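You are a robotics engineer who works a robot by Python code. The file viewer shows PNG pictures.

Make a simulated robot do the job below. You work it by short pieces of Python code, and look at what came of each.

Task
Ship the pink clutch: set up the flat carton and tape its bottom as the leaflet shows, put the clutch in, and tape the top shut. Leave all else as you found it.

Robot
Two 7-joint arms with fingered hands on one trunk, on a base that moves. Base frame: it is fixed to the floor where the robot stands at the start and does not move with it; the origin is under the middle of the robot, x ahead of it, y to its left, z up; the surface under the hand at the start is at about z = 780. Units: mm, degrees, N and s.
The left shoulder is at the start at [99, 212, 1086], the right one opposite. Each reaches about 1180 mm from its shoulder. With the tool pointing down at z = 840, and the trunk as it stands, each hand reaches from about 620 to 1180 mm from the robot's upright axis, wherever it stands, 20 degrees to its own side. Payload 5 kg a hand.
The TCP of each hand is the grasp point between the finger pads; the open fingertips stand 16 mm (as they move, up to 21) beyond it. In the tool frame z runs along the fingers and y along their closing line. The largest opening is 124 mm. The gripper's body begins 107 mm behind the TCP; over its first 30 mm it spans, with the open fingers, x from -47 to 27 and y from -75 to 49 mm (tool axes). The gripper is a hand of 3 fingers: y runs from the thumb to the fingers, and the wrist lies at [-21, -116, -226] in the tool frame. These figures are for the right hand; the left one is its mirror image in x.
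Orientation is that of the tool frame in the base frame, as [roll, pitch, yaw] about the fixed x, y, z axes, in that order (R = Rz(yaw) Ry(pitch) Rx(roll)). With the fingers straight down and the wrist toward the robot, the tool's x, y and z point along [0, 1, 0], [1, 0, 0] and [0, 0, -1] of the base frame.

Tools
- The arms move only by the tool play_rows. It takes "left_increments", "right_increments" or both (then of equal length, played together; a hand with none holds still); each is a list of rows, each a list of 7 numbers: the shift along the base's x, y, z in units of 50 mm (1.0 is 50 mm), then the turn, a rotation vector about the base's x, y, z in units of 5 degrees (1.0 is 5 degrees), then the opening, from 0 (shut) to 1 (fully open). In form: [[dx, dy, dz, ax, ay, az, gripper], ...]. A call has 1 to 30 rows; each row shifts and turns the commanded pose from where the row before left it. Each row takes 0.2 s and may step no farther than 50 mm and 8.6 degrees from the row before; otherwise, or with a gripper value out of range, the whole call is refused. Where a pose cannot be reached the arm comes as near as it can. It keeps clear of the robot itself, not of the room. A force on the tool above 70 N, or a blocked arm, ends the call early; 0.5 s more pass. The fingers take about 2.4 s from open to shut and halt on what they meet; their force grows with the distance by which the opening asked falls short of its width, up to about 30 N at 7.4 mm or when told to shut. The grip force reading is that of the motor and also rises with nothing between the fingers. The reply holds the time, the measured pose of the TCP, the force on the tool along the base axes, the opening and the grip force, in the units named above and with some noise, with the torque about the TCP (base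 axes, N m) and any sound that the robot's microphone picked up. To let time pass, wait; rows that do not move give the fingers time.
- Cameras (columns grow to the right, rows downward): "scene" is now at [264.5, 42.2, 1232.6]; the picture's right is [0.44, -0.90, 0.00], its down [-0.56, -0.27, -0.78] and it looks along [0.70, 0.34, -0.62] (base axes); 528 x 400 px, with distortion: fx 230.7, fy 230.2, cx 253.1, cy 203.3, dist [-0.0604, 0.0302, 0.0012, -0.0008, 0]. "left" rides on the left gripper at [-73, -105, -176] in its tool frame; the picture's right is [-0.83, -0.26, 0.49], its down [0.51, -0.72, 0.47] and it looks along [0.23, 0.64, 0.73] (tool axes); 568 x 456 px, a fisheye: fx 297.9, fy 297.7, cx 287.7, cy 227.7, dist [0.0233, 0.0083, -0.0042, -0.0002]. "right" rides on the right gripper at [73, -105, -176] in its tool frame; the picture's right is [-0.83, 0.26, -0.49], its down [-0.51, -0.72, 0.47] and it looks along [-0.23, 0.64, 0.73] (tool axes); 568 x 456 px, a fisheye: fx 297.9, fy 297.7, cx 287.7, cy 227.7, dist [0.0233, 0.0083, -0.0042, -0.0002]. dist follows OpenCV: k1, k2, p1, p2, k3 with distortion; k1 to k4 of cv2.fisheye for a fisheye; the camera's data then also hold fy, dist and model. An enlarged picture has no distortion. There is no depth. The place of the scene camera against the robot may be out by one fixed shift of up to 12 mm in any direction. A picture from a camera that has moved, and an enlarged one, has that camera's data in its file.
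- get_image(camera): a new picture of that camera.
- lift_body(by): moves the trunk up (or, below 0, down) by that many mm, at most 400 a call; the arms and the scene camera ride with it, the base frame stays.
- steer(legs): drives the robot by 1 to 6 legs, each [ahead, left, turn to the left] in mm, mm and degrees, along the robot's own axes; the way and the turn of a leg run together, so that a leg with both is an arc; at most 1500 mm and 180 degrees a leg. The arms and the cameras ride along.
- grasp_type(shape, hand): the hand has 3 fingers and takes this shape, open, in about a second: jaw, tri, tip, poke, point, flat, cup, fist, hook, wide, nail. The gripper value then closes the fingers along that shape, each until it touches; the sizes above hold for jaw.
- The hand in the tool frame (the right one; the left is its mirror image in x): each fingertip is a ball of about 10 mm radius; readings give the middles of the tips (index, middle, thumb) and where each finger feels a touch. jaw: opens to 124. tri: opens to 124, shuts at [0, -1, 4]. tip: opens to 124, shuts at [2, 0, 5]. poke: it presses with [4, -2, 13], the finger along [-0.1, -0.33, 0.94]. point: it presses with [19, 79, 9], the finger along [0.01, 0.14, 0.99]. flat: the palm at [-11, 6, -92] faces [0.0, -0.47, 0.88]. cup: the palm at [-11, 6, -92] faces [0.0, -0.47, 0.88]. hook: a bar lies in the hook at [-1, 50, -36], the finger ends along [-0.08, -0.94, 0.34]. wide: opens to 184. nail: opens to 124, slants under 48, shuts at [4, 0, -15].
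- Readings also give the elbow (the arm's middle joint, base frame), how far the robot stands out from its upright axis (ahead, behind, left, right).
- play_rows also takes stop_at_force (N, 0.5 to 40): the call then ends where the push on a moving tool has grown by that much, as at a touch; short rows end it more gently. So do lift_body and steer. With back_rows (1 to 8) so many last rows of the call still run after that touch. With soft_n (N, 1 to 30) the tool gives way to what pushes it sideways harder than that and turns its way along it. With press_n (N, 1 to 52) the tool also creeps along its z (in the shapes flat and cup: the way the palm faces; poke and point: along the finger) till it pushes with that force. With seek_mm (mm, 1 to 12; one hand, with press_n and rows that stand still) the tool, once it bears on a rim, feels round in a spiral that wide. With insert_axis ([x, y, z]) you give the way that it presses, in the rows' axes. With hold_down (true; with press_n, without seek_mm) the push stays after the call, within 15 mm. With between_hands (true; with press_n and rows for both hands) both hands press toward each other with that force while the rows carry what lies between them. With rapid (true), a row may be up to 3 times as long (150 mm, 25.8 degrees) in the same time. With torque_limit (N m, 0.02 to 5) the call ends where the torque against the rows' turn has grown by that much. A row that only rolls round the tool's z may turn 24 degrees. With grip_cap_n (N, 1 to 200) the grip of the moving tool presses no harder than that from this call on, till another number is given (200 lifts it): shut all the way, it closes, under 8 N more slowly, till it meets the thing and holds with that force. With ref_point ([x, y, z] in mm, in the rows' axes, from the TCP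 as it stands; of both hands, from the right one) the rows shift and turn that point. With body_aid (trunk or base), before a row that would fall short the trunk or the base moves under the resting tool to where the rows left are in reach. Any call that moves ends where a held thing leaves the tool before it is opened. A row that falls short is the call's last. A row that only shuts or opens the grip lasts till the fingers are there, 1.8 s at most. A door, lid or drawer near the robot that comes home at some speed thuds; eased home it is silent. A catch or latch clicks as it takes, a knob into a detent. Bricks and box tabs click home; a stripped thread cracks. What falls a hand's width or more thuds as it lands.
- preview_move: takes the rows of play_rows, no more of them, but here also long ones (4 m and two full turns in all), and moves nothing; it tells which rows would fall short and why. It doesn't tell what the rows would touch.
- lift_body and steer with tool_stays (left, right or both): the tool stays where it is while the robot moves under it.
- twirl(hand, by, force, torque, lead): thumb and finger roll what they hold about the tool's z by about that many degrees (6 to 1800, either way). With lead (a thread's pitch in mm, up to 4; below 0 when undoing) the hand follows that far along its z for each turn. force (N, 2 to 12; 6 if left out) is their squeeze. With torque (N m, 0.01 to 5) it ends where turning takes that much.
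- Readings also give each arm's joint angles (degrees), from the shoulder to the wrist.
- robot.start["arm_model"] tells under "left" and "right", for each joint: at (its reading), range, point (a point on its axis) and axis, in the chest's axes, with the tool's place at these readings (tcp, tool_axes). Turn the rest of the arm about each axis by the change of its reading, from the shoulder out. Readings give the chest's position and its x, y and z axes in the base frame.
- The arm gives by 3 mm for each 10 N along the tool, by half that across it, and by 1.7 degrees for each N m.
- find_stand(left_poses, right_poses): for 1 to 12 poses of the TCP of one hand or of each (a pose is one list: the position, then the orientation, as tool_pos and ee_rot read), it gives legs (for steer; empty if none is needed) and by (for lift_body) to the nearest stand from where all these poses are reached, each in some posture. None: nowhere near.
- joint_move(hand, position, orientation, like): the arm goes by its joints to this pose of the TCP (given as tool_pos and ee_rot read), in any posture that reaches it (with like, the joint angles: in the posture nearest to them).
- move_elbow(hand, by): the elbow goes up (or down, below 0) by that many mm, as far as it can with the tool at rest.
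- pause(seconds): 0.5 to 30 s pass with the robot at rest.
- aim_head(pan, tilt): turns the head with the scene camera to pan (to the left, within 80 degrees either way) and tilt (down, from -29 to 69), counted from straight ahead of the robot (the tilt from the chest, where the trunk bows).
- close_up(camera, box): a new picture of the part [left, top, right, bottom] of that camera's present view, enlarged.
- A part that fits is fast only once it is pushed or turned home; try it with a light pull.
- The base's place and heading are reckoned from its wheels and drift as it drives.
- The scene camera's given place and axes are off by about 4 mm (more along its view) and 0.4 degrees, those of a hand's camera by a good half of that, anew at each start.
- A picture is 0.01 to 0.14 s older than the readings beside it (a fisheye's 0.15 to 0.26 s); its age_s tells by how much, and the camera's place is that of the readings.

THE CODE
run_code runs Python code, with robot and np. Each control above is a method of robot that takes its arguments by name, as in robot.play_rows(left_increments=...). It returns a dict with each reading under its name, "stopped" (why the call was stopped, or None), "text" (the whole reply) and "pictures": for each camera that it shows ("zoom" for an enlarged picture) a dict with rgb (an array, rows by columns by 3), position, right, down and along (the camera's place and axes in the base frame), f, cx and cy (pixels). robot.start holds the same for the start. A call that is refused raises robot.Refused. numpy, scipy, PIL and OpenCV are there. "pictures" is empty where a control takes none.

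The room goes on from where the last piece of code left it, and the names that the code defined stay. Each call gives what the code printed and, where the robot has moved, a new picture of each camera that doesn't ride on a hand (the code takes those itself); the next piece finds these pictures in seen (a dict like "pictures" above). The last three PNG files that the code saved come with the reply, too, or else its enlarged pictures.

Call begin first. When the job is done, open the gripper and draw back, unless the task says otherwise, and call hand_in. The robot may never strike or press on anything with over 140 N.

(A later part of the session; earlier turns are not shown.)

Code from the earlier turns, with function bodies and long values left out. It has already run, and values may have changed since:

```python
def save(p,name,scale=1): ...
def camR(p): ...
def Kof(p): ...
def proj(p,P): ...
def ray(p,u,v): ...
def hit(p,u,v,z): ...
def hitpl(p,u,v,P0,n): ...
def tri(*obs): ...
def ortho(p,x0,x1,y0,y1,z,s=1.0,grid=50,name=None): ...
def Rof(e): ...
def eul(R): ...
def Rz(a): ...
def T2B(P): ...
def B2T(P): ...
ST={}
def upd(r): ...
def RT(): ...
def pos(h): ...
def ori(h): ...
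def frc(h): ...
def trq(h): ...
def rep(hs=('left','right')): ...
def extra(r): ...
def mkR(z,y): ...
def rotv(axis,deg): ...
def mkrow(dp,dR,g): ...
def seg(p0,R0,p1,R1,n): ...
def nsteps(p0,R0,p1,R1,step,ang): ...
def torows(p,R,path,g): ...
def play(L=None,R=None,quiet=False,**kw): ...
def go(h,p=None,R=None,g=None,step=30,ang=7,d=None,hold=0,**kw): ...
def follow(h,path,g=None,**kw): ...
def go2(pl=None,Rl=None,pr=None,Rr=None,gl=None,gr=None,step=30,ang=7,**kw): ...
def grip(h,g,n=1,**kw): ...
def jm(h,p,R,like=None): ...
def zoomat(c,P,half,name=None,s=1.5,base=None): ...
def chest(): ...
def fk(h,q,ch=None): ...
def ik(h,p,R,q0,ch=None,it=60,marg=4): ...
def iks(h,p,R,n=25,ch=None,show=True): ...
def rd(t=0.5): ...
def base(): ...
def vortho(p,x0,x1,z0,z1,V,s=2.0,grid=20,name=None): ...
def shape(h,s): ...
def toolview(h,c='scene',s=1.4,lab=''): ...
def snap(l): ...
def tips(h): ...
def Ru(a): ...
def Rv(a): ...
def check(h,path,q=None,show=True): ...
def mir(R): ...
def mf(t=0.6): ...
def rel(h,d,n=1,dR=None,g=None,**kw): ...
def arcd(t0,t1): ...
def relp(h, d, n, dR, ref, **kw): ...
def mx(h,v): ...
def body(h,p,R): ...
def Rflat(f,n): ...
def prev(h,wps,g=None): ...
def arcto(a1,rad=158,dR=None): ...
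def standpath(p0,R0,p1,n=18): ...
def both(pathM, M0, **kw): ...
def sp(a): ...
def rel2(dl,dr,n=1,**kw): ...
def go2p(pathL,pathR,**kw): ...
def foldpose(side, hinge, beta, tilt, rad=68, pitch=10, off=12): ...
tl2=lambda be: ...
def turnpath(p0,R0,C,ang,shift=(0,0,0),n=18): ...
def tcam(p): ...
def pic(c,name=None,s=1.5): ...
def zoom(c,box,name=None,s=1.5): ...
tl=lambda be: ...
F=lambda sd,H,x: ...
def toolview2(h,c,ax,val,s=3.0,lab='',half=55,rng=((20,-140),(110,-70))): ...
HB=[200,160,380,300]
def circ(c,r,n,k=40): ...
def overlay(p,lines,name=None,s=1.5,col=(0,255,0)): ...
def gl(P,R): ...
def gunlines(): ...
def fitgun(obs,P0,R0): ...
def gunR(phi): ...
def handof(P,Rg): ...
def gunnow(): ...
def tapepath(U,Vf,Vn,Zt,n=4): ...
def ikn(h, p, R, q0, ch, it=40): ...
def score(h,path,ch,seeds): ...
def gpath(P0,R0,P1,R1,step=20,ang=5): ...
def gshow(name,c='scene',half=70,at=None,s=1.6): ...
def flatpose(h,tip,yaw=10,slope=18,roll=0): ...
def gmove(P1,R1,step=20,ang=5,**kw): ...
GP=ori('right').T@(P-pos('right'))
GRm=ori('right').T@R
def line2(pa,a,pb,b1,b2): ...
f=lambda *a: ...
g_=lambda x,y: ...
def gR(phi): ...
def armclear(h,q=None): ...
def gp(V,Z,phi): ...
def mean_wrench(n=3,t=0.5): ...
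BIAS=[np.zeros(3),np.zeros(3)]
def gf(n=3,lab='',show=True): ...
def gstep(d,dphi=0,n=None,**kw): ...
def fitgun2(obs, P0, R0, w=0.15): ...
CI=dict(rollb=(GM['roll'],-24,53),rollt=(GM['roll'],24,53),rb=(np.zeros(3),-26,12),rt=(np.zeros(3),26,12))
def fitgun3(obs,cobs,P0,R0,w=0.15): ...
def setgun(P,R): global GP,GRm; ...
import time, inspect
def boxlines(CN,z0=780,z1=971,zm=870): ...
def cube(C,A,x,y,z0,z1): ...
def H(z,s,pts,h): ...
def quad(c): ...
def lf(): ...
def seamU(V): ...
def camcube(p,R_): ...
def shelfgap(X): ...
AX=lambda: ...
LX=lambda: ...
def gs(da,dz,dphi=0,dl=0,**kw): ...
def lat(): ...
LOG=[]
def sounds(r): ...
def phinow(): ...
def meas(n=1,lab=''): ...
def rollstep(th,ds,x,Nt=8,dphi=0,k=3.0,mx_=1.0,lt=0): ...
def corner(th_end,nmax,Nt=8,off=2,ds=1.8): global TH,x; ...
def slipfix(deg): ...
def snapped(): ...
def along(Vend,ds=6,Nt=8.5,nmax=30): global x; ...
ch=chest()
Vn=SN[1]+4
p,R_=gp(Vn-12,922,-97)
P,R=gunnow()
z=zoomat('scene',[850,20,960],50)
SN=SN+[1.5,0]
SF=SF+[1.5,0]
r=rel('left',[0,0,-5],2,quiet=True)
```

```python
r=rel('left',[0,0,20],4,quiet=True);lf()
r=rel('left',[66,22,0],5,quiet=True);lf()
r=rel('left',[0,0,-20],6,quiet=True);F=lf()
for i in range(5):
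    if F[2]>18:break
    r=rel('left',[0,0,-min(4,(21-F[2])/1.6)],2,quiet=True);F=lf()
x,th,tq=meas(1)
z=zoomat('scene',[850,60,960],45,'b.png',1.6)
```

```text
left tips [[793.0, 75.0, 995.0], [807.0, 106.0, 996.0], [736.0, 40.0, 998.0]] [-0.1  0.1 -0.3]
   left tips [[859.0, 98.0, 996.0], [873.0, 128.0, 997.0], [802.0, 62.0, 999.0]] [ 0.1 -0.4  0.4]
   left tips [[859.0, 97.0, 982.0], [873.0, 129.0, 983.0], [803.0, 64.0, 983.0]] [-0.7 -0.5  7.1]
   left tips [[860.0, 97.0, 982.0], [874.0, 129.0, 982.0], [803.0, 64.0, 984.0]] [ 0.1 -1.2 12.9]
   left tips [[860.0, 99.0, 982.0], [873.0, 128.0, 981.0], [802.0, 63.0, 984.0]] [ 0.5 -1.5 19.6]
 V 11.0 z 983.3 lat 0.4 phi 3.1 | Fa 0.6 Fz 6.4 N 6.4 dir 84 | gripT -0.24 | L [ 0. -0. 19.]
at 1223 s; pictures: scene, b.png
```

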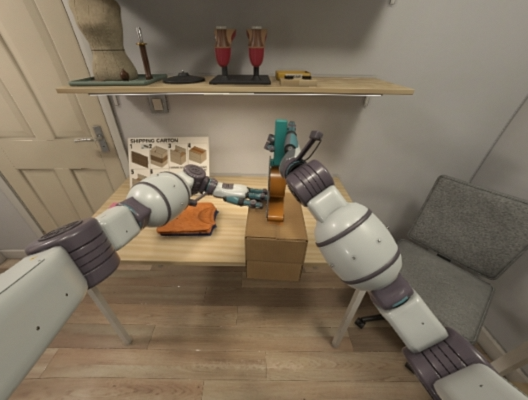

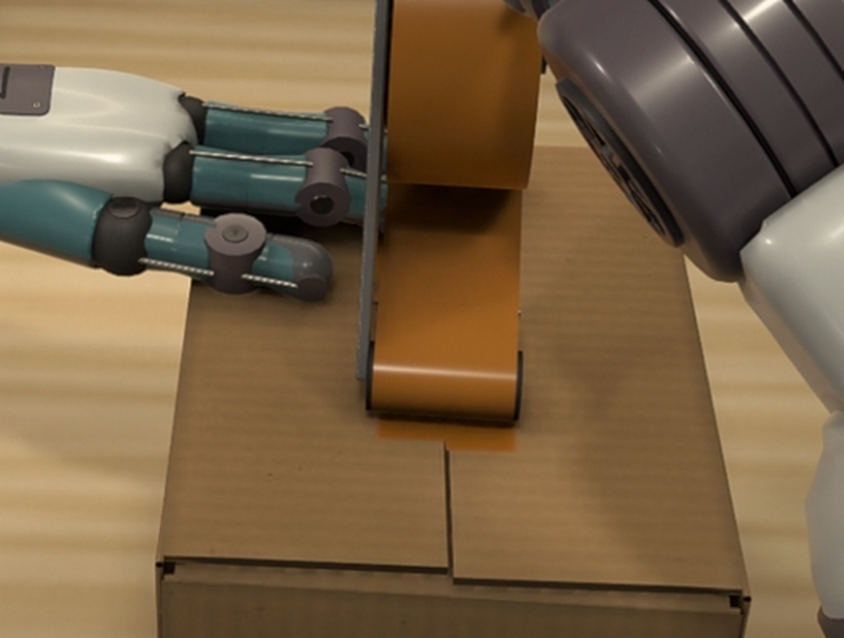

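```python
along(-68)
z=zoomat('scene',[845,-60,960],40,'b.png',1.6)
```

```text
V 5.3 z 983.6 lat 0.3 phi 3.1 | Fa 0.3 Fz 6.7 N 6.7 dir 88 | gripT -0.33 | L [ 1.  1. 20.]
 V -2.3 z 983.2 lat 1.2 phi 3.3 | Fa 0.6 Fz 8.1 N 8.1 dir 86 | gripT -0.36 | L [ 1.  1. 19.]
 V -6.8 z 982.1 lat -0.6 phi 3.3 | Fa 0.8 Fz 9.8 N 9.8 dir 85 | gripT -0.27 | L [ 2.  1. 20.]
   >> heard: rip
 V -13.2 z 982.0 lat -0.3 phi 3.2 | Fa 0.5 Fz 6.2 N 6.2 dir 85 | gripT -0.27 | L [-1. -2. 19.]
 V -12.9 z 981.8 lat 0.2 phi 3.1 | Fa 0.5 Fz 7.0 N 7.0 dir 86 | gripT -0.24 | L [-1. -4. 19.]
 V -18.8 z 983.5 lat -0.3 phi 3.3 | Fa 0.5 Fz 8.2 N 8.2 dir 87 | gripT -0.28 | L [ 0. -1. 18.]
 V -25.0 z 981.6 lat -0.9 phi 3.3 | Fa 0.7 Fz 8.2 N 8.2 dir 85 | gripT -0.33 | L [-0. -2. 18.]
   >> heard: rip
 V -32.1 z 982.3 lat -0.0 phi 3.3 | Fa 0.8 Fz 9.0 N 9.1 dir 85 | gripT -0.35 | L [-0. -1. 19.]
 V -36.8 z 982.6 lat -1.0 phi 3.1 | Fa 0.1 Fz 6.1 N 6.1 dir 89 | gripT -0.34 | L [-0. -1. 18.]
 V -37.3 z 982.6 lat -0.7 phi 3.2 | Fa 0.4 Fz 7.6 N 7.6 dir 87 | gripT -0.32 | L [ 0. -2. 19.]
 V -44.0 z 982.7 lat -1.5 phi 3.4 | Fa 0.7 Fz 8.7 N 8.8 dir 85 | gripT -0.31 | L [-1. -3. 18.]
 V -50.5 z 982.2 lat -0.3 phi 3.4 | Fa 0.8 Fz 9.3 N 9.4 dir 85 | gripT -0.36 | L [-0. -1. 18.]
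   >> heard: rip
 V -55.4 z 981.5 lat -0.2 phi 3.3 | Fa 0.9 Fz 9.1 N 9.2 dir 84 | gripT -0.31 | L [ 1. -1. 18.]
 V -62.7 z 982.1 lat 0.3 phi 3.5 | Fa 0.7 Fz 9.0 N 9.1 dir 85 | gripT -0.34 | L [ 1. -1. 19.]
 V -66.8 z 981.3 lat 0.3 phi 3.5 | Fa -0.0 Fz 6.4 N 6.4 dir 90 | gripT -0.38 | L [ 0. -1. 19.]
 V -68.4 z 981.5 lat 0.4 phi 3.6 | Fa -0.4 Fz 6.8 N 6.8 dir 93 | gripT -0.45 | L [ 1. -1. 18.]
at 1245 s; pictures: scene, b.png
```

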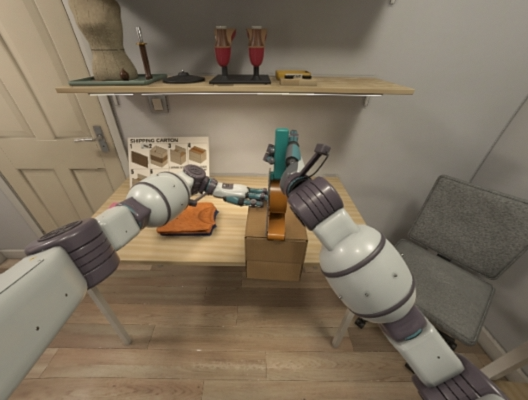

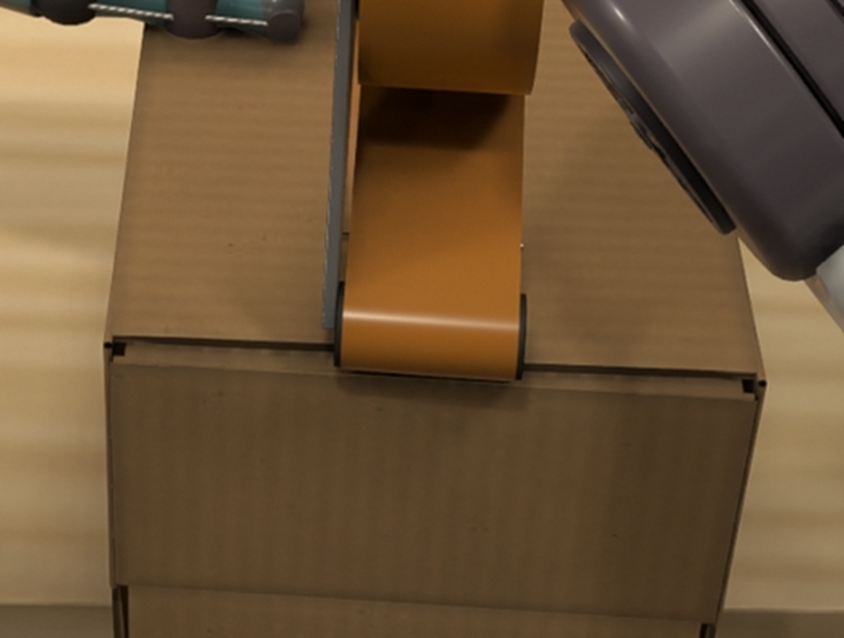

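```python
TH=97
corner(180,9,Nt=7.3,off=-3,ds=2.0)
print(ST['right_joint angles'],B2T(ST['right_elbow']))
```

```text
TH 97 V -72.3 z 980.2 lat -2.4 phi -4.6 | Fa -1.8 Fz 2.2 N 2.9 dir 130 | gripT -0.54 | L [ 0. -1. 18.]
TH 112 V -70.0 z 979.2 lat -1.8 phi -12.6 | Fa -2.0 Fz 2.4 N 3.1 dir 130 | gripT -0.59 | L [-0. -2. 19.]
TH 127 V -71.4 z 977.5 lat -0.3 phi -20.3 | Fa -2.0 Fz 0.2 N 2.0 dir 173 | gripT -0.61 | L [ 0. -1. 17.]
TH 127 V -72.3 z 977.6 lat -1.7 phi -28.3 | Fa -1.9 Fz 0.5 N 1.9 dir 166 | gripT -0.61 | L [ 0. -1. 18.]
TH 127 V -69.7 z 975.2 lat -0.1 phi -36.2 | Fa -1.6 Fz -0.3 N 1.6 dir 189 | gripT -0.64 | L [ 1. -0. 19.]
TH 127 V -68.4 z 976.4 lat -0.1 phi -44.2 | Fa -1.6 Fz -0.2 N 1.6 dir 186 | gripT -0.65 | L [-0. -1. 18.]
TH 127 V -68.6 z 973.6 lat 0.1 phi -44.1 | Fa -1.9 Fz 0.2 N 1.9 dir 173 | gripT -0.66 | L [-0. -0. 17.]
TH 127 V -68.1 z 973.8 lat -0.0 phi -44.2 | Fa -1.5 Fz -0.3 N 1.5 dir 191 | gripT -0.66 | L [ 0. -1. 18.]
TH 127 V -66.1 z 972.8 lat 0.2 phi -44.2 | Fa -1.9 Fz -0.1 N 1.9 dir 184 | gripT -0.69 | L [-1. -1. 18.]
break None
[23.6, 1.1, -14.5, 123.8, -40.8, 11.1, 140.5] [ 981.4 -690.3  797.9]
at 1263 s; pictures: scene
```

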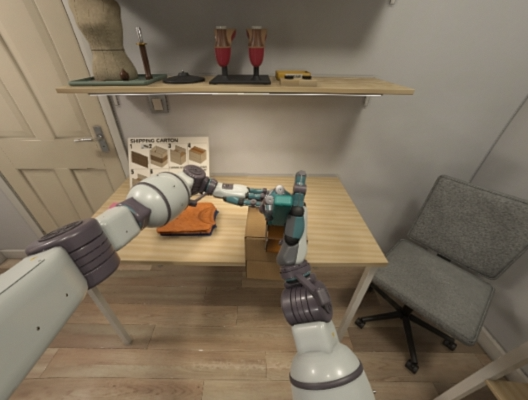

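```python
gs(-2.5,0);x,th,tq=meas(2)
zr=zoom('right',HB,'c.png',1.2)
P,R=gunnow();zs=zoomat('scene',P+R@[-30,-120,0],55);overlay(zs,gl(P,R),'a.png',1.6)
pl=pic('left');overlay(pl,gl(P,R),'b.png',1.8)
print(ST['right_fingertips'],ST['right_touch'])
```

```text
V -68.9 z 973.0 lat 1.0 phi -44.5 | Fa -1.1 Fz -0.0 N 1.1 dir 182 | gripT -0.54 | L [ 1. -0. 18.]
[[8.7, -13.7, -49.6], [-15.6, -15.0, -59.9], [62.7, 59.8, -52.6]] [[10.6, -12.1, -52.6], [-12.8, -11.6, -63.8], [31.5, -3.6, -81.6]]
at 1265 s; pictures: scene, c.png, a.png, b.png
```

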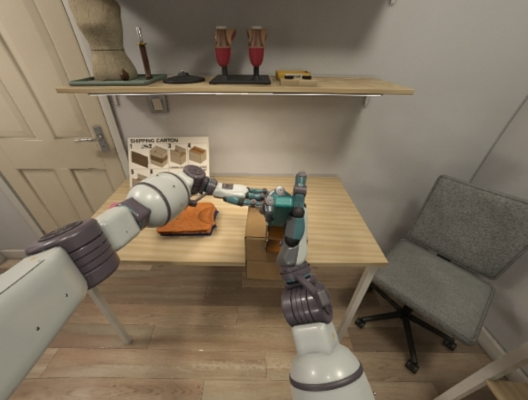

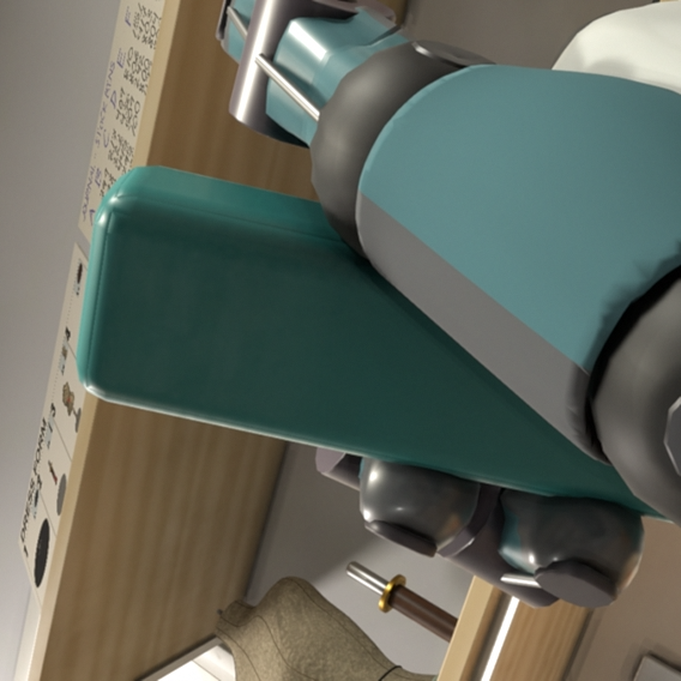

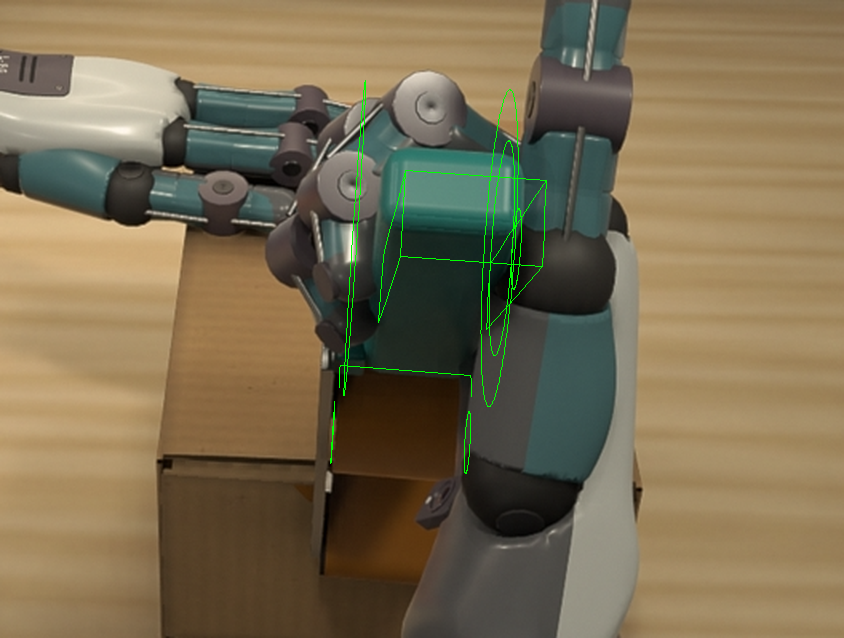

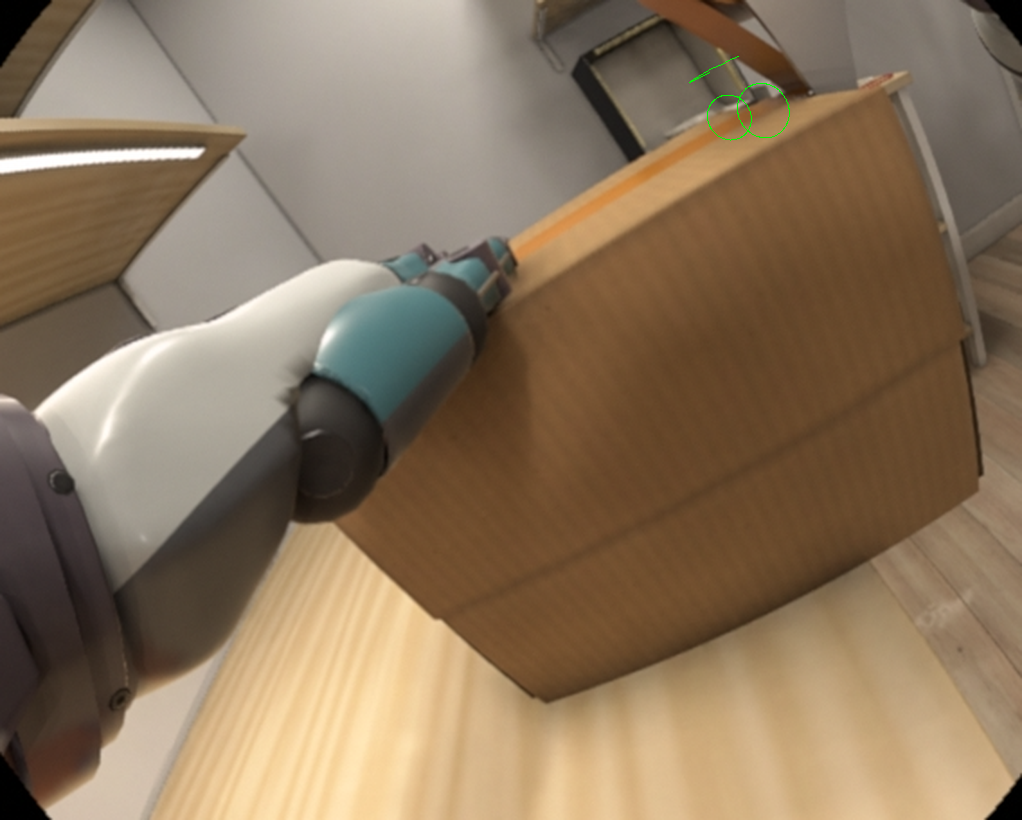

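```python
GP0,GR0=GP.copy(),GRm.copy()
P,R=gunnow();G=P+R@[-34.5,-215,0]
D=rotv(R[:,2],-9.5);P1,R1=G+D@(P-G),D@R;print(P1)
zs2=zoomat('scene',P1,22);overlay(zs2,gl(P1,R1),'a.png',1.6)
overlay(zr,gl(P1,R1),'c.png',1.4)
zl=zoomat('left',P1+R1@[-20,-40,0],70);overlay(zl,gl(P1,R1),'b.png',1.6)
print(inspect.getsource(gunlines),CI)
```

```text
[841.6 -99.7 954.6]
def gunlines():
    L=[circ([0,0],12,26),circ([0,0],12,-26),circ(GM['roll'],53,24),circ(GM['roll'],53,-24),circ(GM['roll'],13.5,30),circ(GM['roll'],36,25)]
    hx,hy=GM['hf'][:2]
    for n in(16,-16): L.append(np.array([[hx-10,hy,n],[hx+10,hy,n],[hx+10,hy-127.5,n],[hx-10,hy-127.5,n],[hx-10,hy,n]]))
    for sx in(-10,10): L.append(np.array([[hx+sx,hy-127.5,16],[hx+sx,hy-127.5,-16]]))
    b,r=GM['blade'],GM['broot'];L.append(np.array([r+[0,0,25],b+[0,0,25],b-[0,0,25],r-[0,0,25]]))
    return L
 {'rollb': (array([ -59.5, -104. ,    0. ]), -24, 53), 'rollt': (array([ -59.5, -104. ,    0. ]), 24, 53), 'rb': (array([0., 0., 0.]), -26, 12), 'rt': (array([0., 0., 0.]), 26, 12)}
at 1265 s; pictures: a.png, c.png, b.png
```

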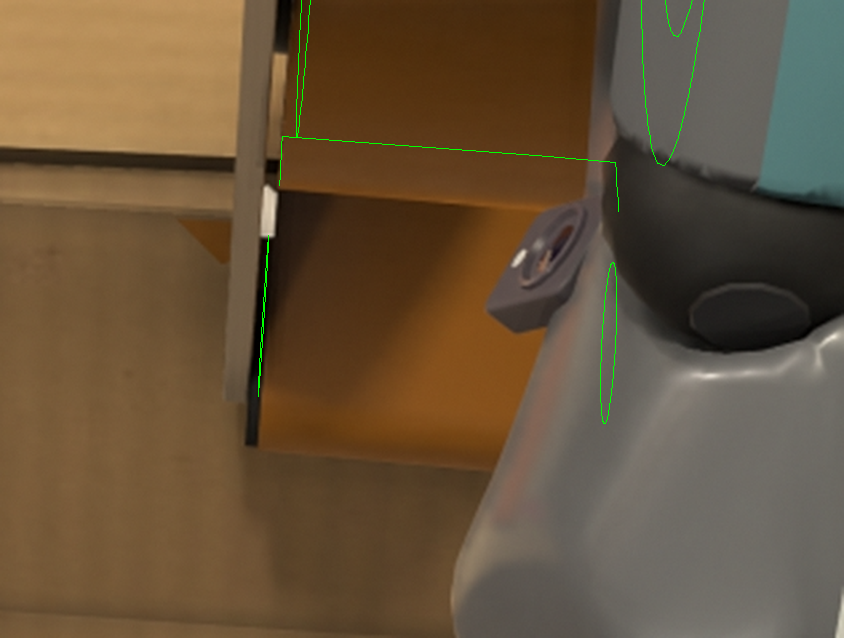

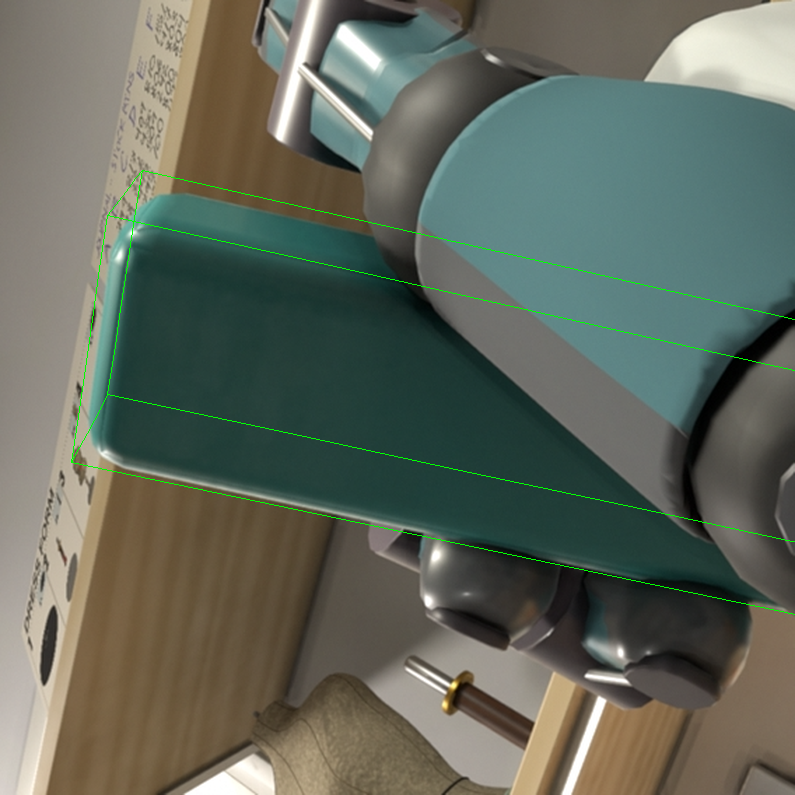

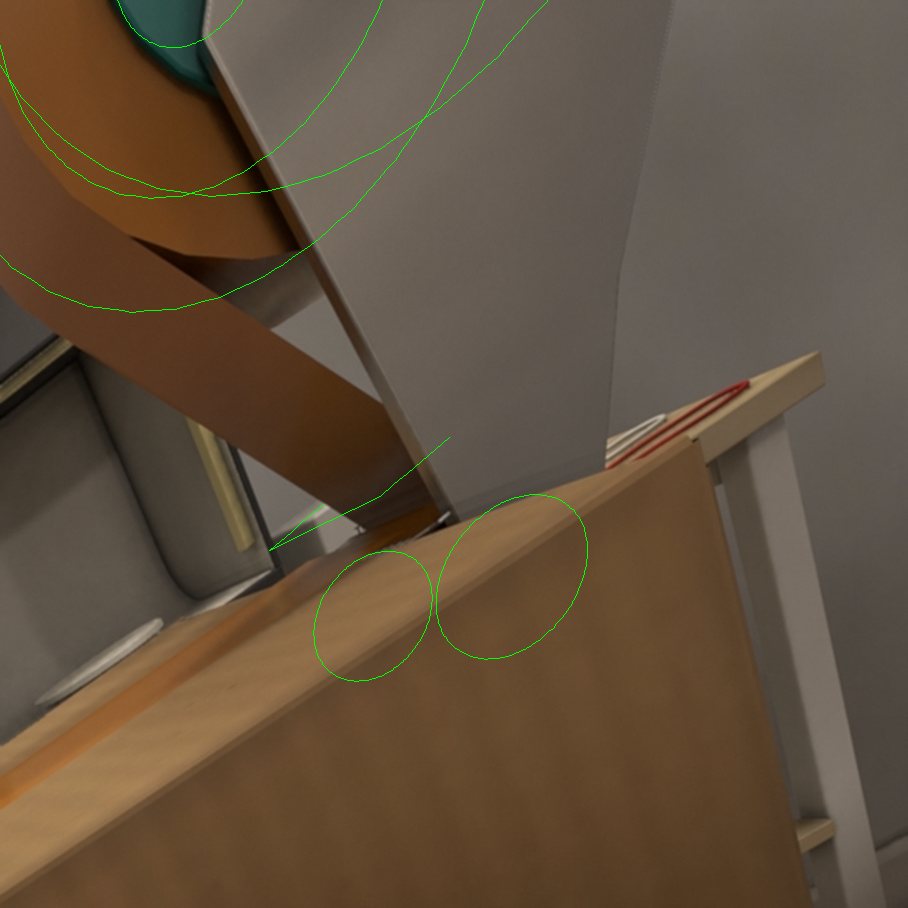

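```python
print(proj(zl,np.array([[753,-72,972],[774,180,972]]))*1.6, hit(zl,692/1.6,440/1.6,972))
obs=[(zl,'bbot',448/1.6,515/1.6)]
cobs=[(zl,'rollb',1.6,[(0,95),(60,180),(130,235),(200,256),(250,259),(298,250)]),(zs2,'rb',1.6,[(247,444),(254,380)])]
P2,R2=fitgun3(obs,cobs,P1,R1,w=0.1)
print(P2,np.round(R2,2),np.degrees(np.arctan2(-R2[1,1],-R2[2,1])))
overlay(zs2,gl(P2,R2),'a.png',1.6);overlay(zr,gl(P2,R2),'c.png',1.4);overlay(zl,gl(P2,R2),'b.png',1.6)
```

```text
[[ 622.9  469.4]
 [-797.4 1409.8]] [744.5 -73.1 972. ]
resid [0.3] [0.1 0.5 0.2 0.4 0.5 0.4 0.1 0.1] shift [ 0.2  1.9 -2.9] turn [-4.1  3.1 -5.3]
[ 839.2 -112.5  945.1] [[-0.2  0.1  1. ]
 [-0.8  0.5 -0.2]
 [-0.5 -0.9 -0.1]] -30.549037521926152
at 1265 s; pictures: a.png, c.png, b.png
```

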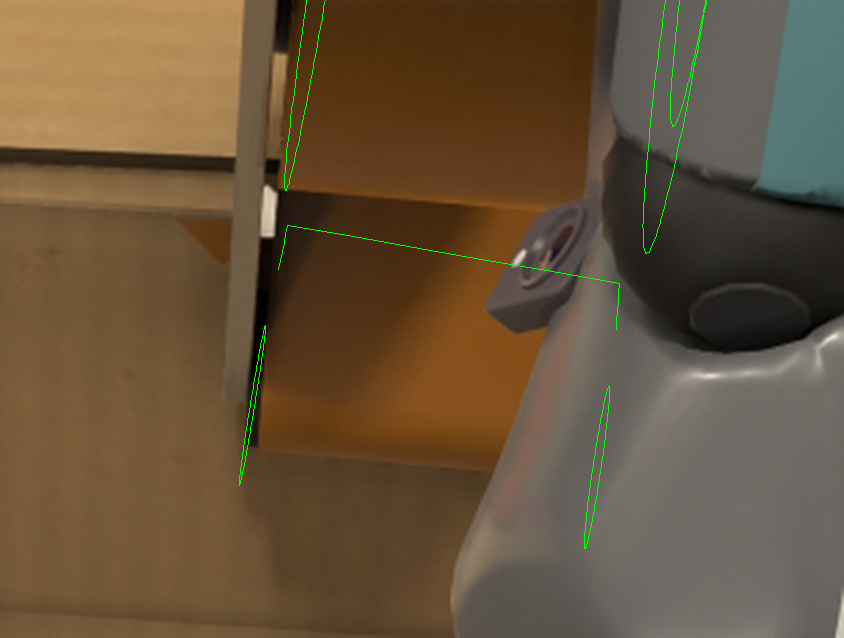

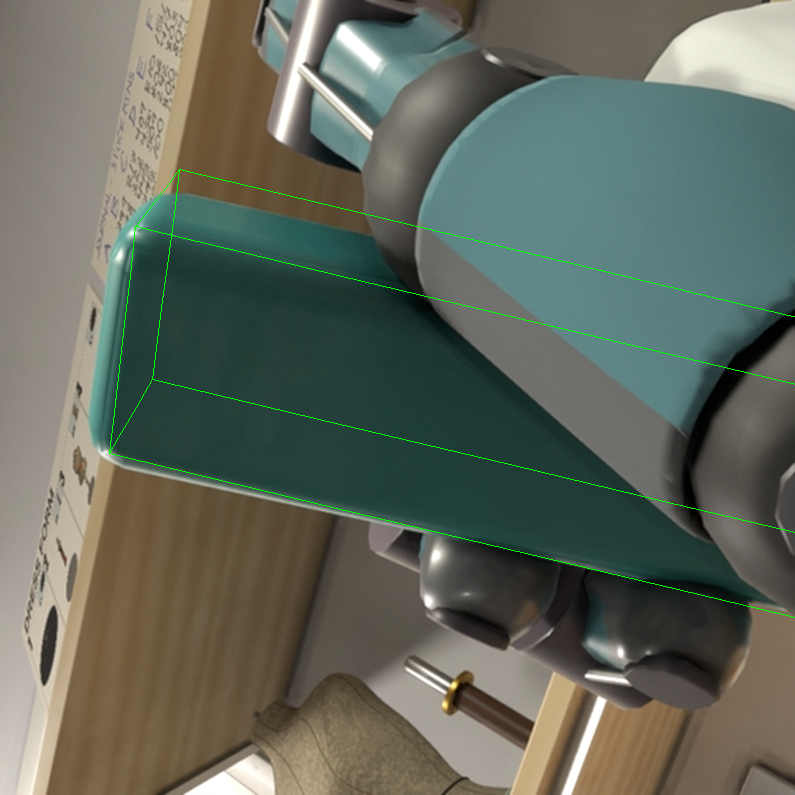

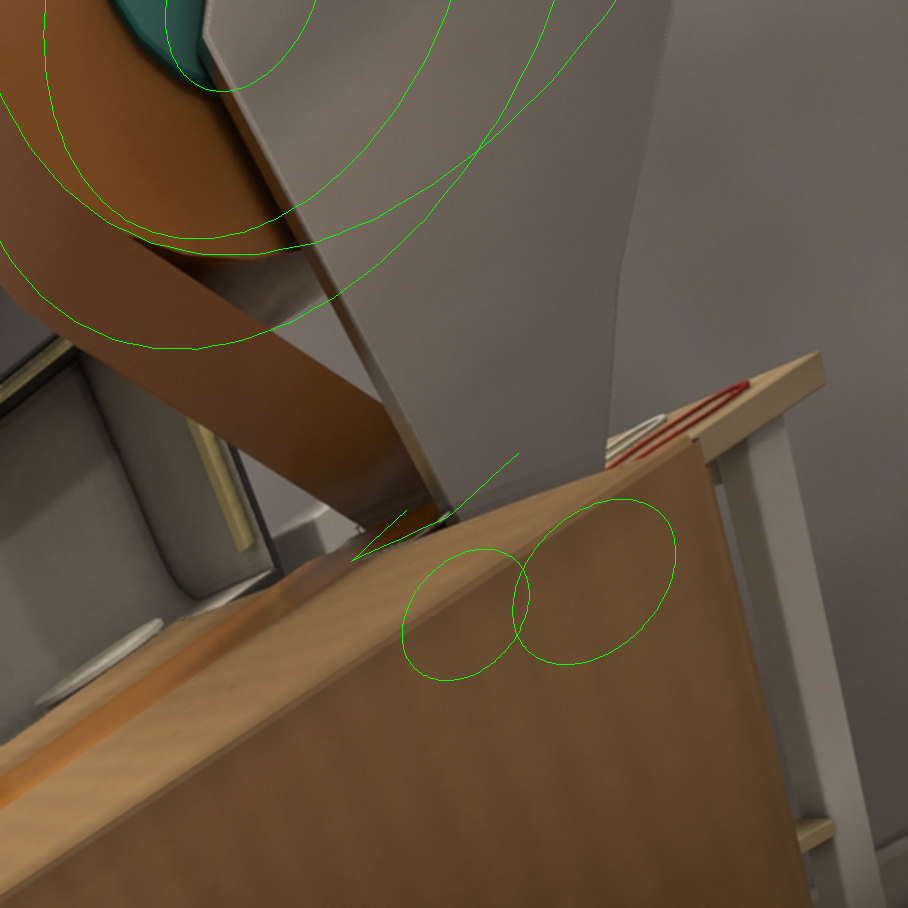

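```python
P,R=gunnow();D=rotv(R[:,2],-13.5);R3=D@R;P3=np.array([840,-109,947.]);setgun(P3,R3)
def lf():
    r=rd(0.5);sounds(r);F=RT().T@np.array(ST['left_mean force']);print('   left tips',tips('left').round().tolist(),F);return F
gs(-5,3);x,th,tq=meas(1)
gs(0,15);x,th,tq=meas(1)
gs(0,22);x,th,tq=meas(2)
P,R=gunnow()
zs2=zoomat('scene',P,22);overlay(zs2,gl(P,R),'a.png',1.6)
zl=zoomat('left',P+R@[-20,-30,0],70);overlay(zl,gl(P,R),'b.png',1.6)
```

```text
GP [-203.    -3.5 -164.7] GR [[0.08, -0.93, 0.35], [-0.89, 0.09, 0.44], [-0.44, -0.35, -0.82]]
 V -109.7 z 952.1 lat -3.3 phi -31.5 | Fa 0.5 Fz -0.6 N 0.7 dir -51 | gripT -0.24 | L [-0.  0. 18.]
 V -110.6 z 967.0 lat -2.1 phi -31.6 | Fa 0.3 Fz -0.2 N 0.3 dir -38 | gripT -0.26 | L [ 0. -1. 19.]
 V -109.0 z 989.6 lat -2.1 phi -31.7 | Fa 0.4 Fz -0.6 N 0.7 dir -55 | gripT -0.23 | L [ 0. -0. 18.]
at 1271 s; pictures: scene, a.png, b.png
```

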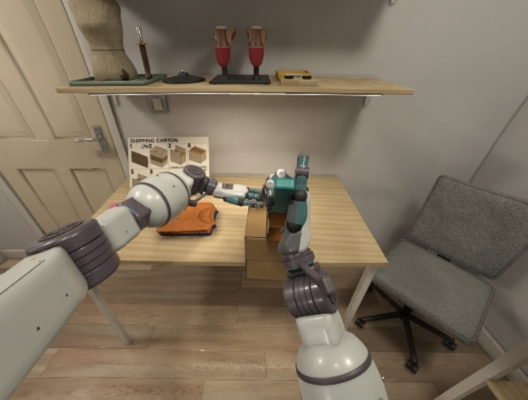

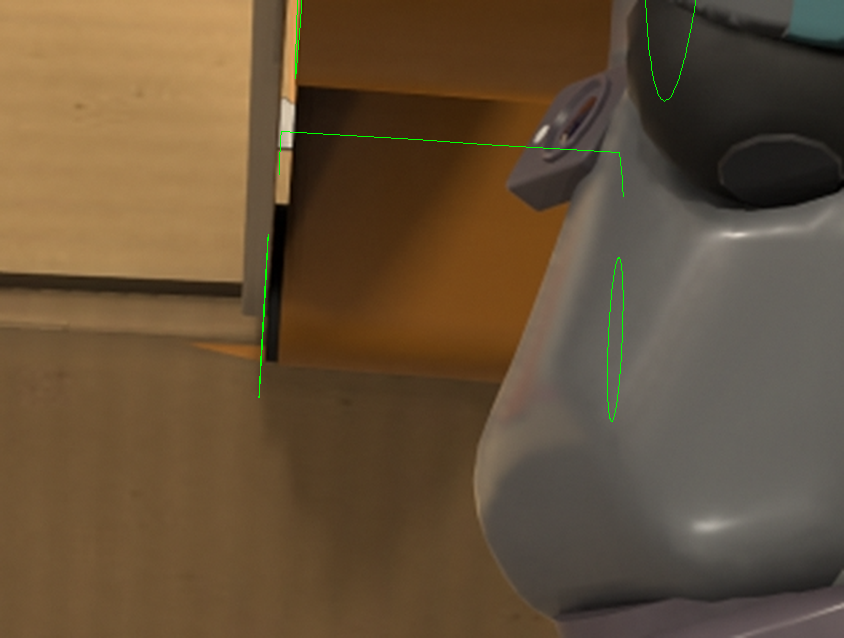

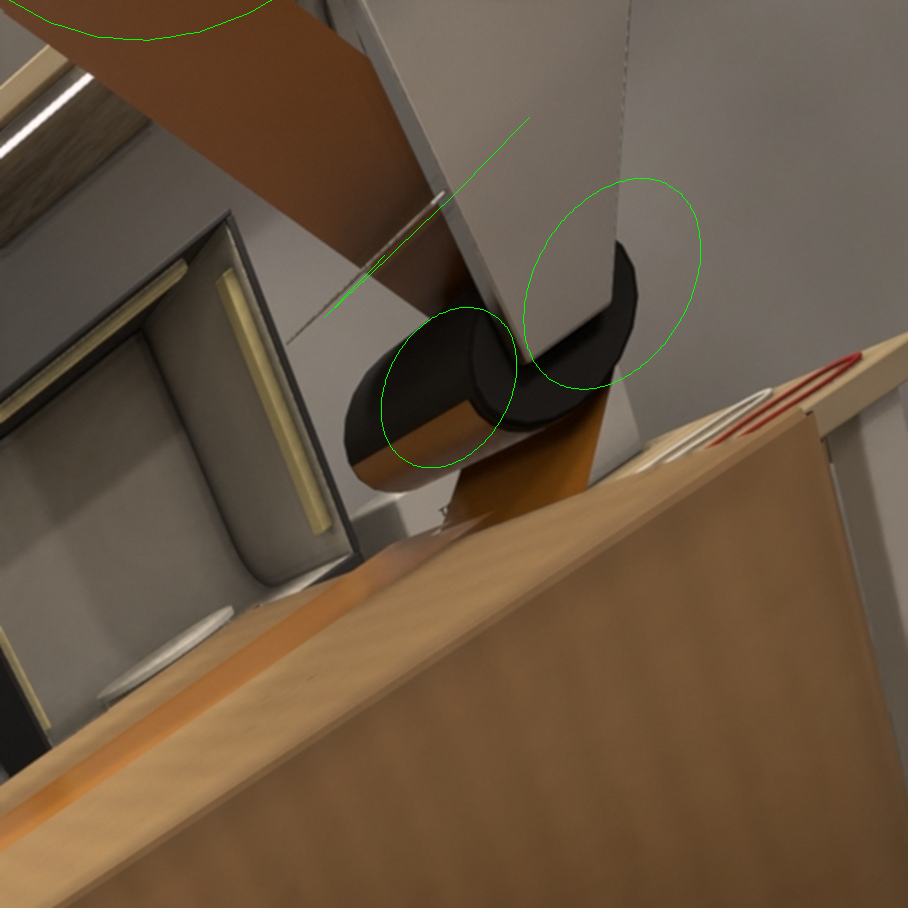

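```python
obs=[(zl,'bbot',444/1.6,193/1.6),(zl,'btip',287/1.6,343/1.6)]
cobs=[(zl,'rb',1.6,[(617,240),(636,290),(630,340),(600,392),(560,418),(520,428),(480,405),(470,350)]),(zl,'rt',1.6,[(345,440),(355,470),(385,491),(352,400)]),(zs2,'rb',1.6,[(268,361),(272,280),(277,205)])]
P2,R2=fitgun3(obs,cobs,P,R,w=0.25)
print(P2,np.round(R2,2));setgun(P2,R2);print(phinow(),lat())
overlay(zs2,gl(P2,R2),'a.png',1.6);overlay(zl,gl(P2,R2),'b.png',1.6)
x,Fr,Tr=gf(6);BIAS[1]=BIAS[1]+Tr;BIAS[0]=BIAS[0]+Fr*0.7
```

```text
resid [5.  0.9] [1.3 1.4 0.8 0.  0.1 1.  1.3 0.8 0.4 0.3 0.1 0.7 0.3 0.2 0.1] shift [-0.1  0.4 -2.4] turn [ 1.7 -0.8  0.5]
[ 841.2 -102.5  989.9] [[-0.1  0.1  1. ]
 [-0.8  0.6 -0.1]
 [-0.6 -0.8 -0. ]]
GP [-206.     2.6 -164.2] GR [[0.06, -0.93, 0.36], [-0.88, 0.12, 0.45], [-0.46, -0.34, -0.82]]
-33.47325862827167 -0.6940314368845293
 roller [ 840.9 -102.5  990. ] phi -33.4 Fv 0.3 Fz 0.2 raw [ 0.5 -0.3  0. ] T [0.11, -0.0, 0.02] L [ 0.3 -0.9 18.2] tips [-14.0, -50.0, -15.0, -60.0]
at 1274 s; pictures: scene, a.png, b.png
```

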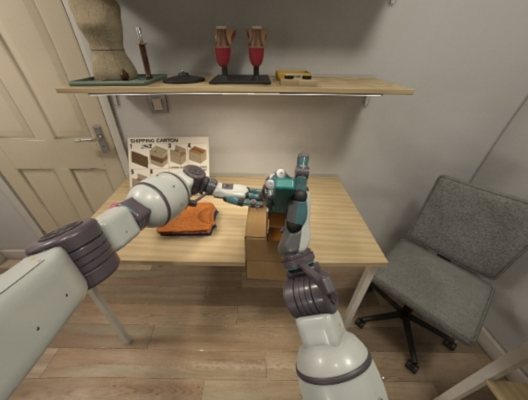

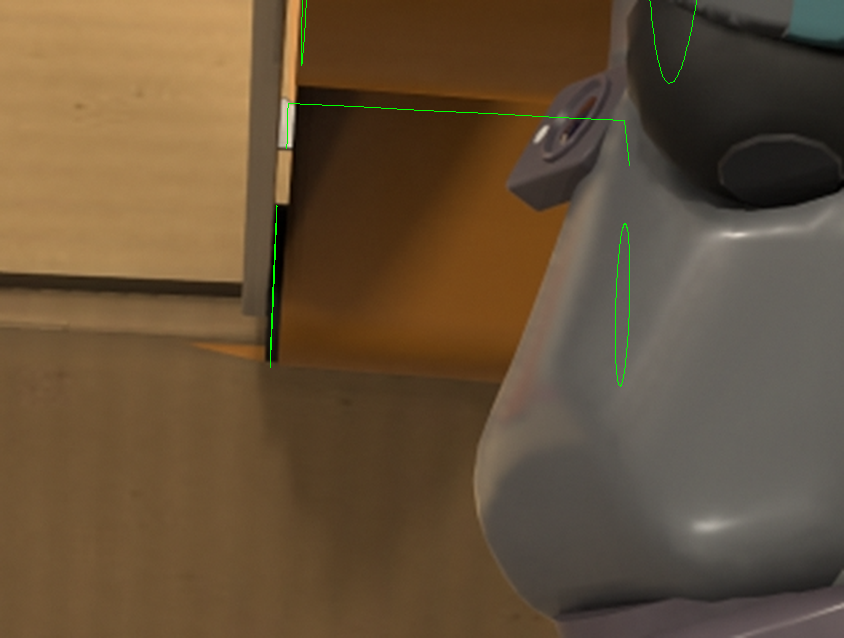

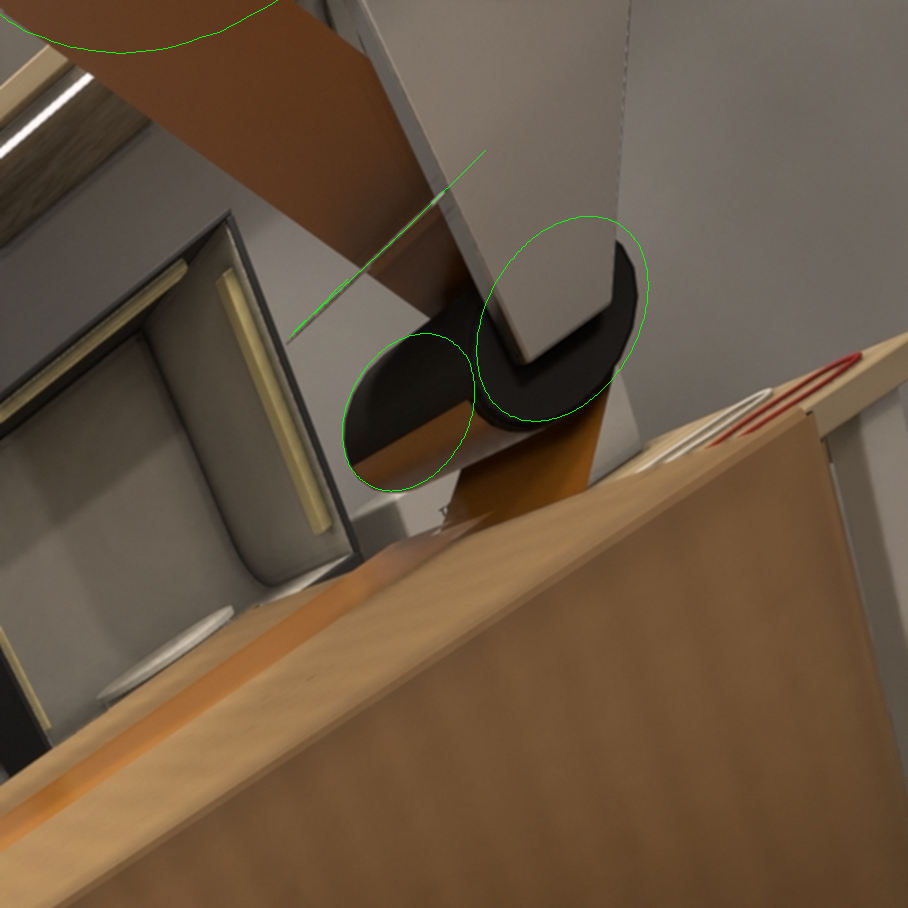

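```python
print('wall edge',hit(zs2,190/1.6,342/1.6,968),'flap end',hit(zs2,200/1.6,280/1.6,972))
gs(4,-3,dphi=-5.5);x,th,tq=meas(1)
for i in range(8):
    gs(1.1,-1.2);x,th,tq=meas(2)
    if np.hypot(*x)>1.3 or snapped():break
```

```text
wall edge [803.9 -89.4 968. ] flap end [805.8 -79.9 972. ]
 V -99.2 z 986.1 lat -0.7 phi -39.0 | Fa 0.3 Fz -0.6 N 0.7 dir -62 | gripT -0.40 | L [-1. -1. 18.]
 V -97.3 z 983.8 lat -0.1 phi -39.0 | Fa -0.2 Fz 0.3 N 0.4 dir 119 | gripT -0.36 | L [ 0. -1. 19.]
 V -97.3 z 985.5 lat 0.4 phi -39.0 | Fa 0.1 Fz -0.1 N 0.1 dir -48 | gripT -0.35 | L [ 0. -0. 18.]
 V -95.7 z 984.0 lat 1.1 phi -38.9 | Fa 0.2 Fz -0.3 N 0.4 dir -65 | gripT -0.43 | L [-0. -0. 18.]
 V -93.7 z 982.9 lat 0.5 phi -38.9 | Fa -0.2 Fz 0.5 N 0.6 dir 108 | gripT -0.36 | L [ 1. -2. 19.]
 V -93.9 z 981.7 lat 0.5 phi -38.9 | Fa 0.1 Fz -0.1 N 0.1 dir -69 | gripT -0.34 | L [ 0. -0. 17.]
 V -96.1 z 978.9 lat 0.1 phi -38.5 | Fa -0.9 Fz 0.2 N 0.9 dir 168 | gripT -0.52 | L [ 0. -2. 17.]
 V -94.6 z 978.6 lat 0.8 phi -38.4 | Fa -2.6 Fz 2.6 N 3.6 dir 135 | gripT -0.61 | L [-0. -1. 17.]
at 1287 s; pictures: scene
```

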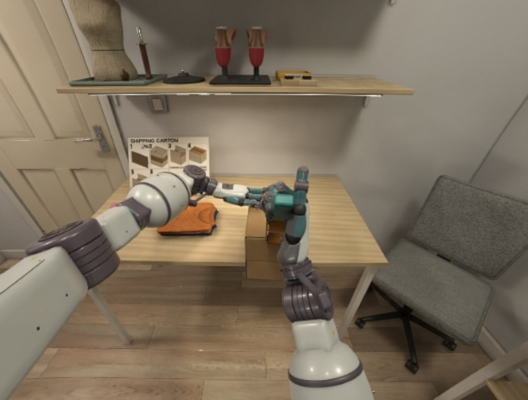

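```python
n0=len(LOG)
for i in range(4):
    gs(0.6,-0.7);x,th,tq=meas(2)
    if np.hypot(*x)>7.5 or len(LOG)>n0 or th>160:break
```

```text
V -95.1 z 977.8 lat -0.3 phi -38.4 | Fa -3.1 Fz 3.4 N 4.6 dir 133 | gripT -0.60 | L [ 1.  1. 18.]
 V -95.4 z 977.5 lat -0.0 phi -38.2 | Fa -4.4 Fz 5.7 N 7.2 dir 128 | gripT -0.64 | L [ 1.  0. 17.]
 V -95.5 z 977.6 lat 2.8 phi -38.2 | Fa -5.3 Fz 7.4 N 9.1 dir 126 | gripT -0.57 | L [ 1.  1. 17.]
at 1292 s; pictures: scene
```

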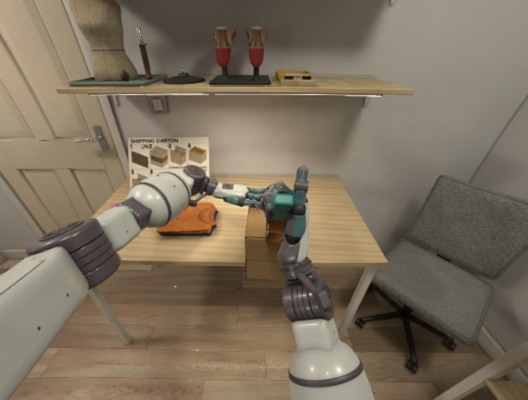

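```python
n0=len(LOG)
gs(-0.9,-0.4,dphi=-2.3);x,th,tq=meas(2)
for i in range(4):
    if len(LOG)>n0 or th>160:break
    rollstep(th+7,1.0,x,Nt=7.5,k=4,mx_=0.6);x,th,tq=meas(2)
```

```text
V -94.3 z 978.4 lat 1.9 phi -40.9 | Fa -4.4 Fz 6.0 N 7.5 dir 126 | gripT -0.54 | L [ 1.  1. 18.]
 V -96.4 z 977.3 lat 1.3 phi -41.0 | Fa -3.8 Fz 5.4 N 6.6 dir 125 | gripT -0.47 | L [ 0.  1. 17.]
 V -96.9 z 977.8 lat 0.8 phi -40.9 | Fa -4.5 Fz 6.8 N 8.1 dir 123 | gripT -0.44 | L [ 1. -0. 17.]
 V -96.1 z 976.6 lat 1.4 phi -41.1 | Fa -4.5 Fz 7.3 N 8.5 dir 122 | gripT -0.33 | L [ 1.  2. 18.]
 V -97.3 z 976.1 lat -0.8 phi -41.2 | Fa -3.9 Fz 7.0 N 8.0 dir 119 | gripT -0.31 | L [ 1.  1. 17.]
at 1300 s; pictures: scene
```

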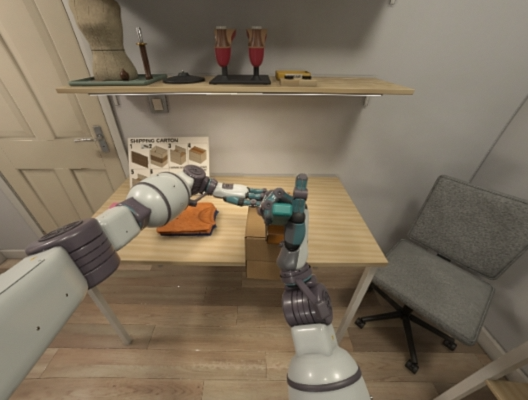

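```python
for i in range(6):
    rollstep(135,1.0,x,Nt=7.3,k=4,mx_=0.6);x,th,tq=meas(2)
    if len(LOG)>n0 or th>145:break
P,R=gunnow()
zs2=zoomat('scene',P,22);overlay(zs2,gl(P,R),'a.png',1.6)
zl=zoomat('left',P+R@[-10,-10,0],60);overlay(zl,gl(P,R),'b.png',1.6)
```

```text
V -96.0 z 977.4 lat 1.1 phi -41.4 | Fa -3.8 Fz 6.9 N 7.9 dir 119 | gripT -0.28 | L [ 0.  1. 17.]
 V -99.5 z 970.5 lat -2.7 phi -40.5 | Fa -1.6 Fz -0.4 N 1.6 dir 196 | gripT -0.71 | L [-0. -1. 18.]
at 1304 s; pictures: scene, a.png, b.png
```

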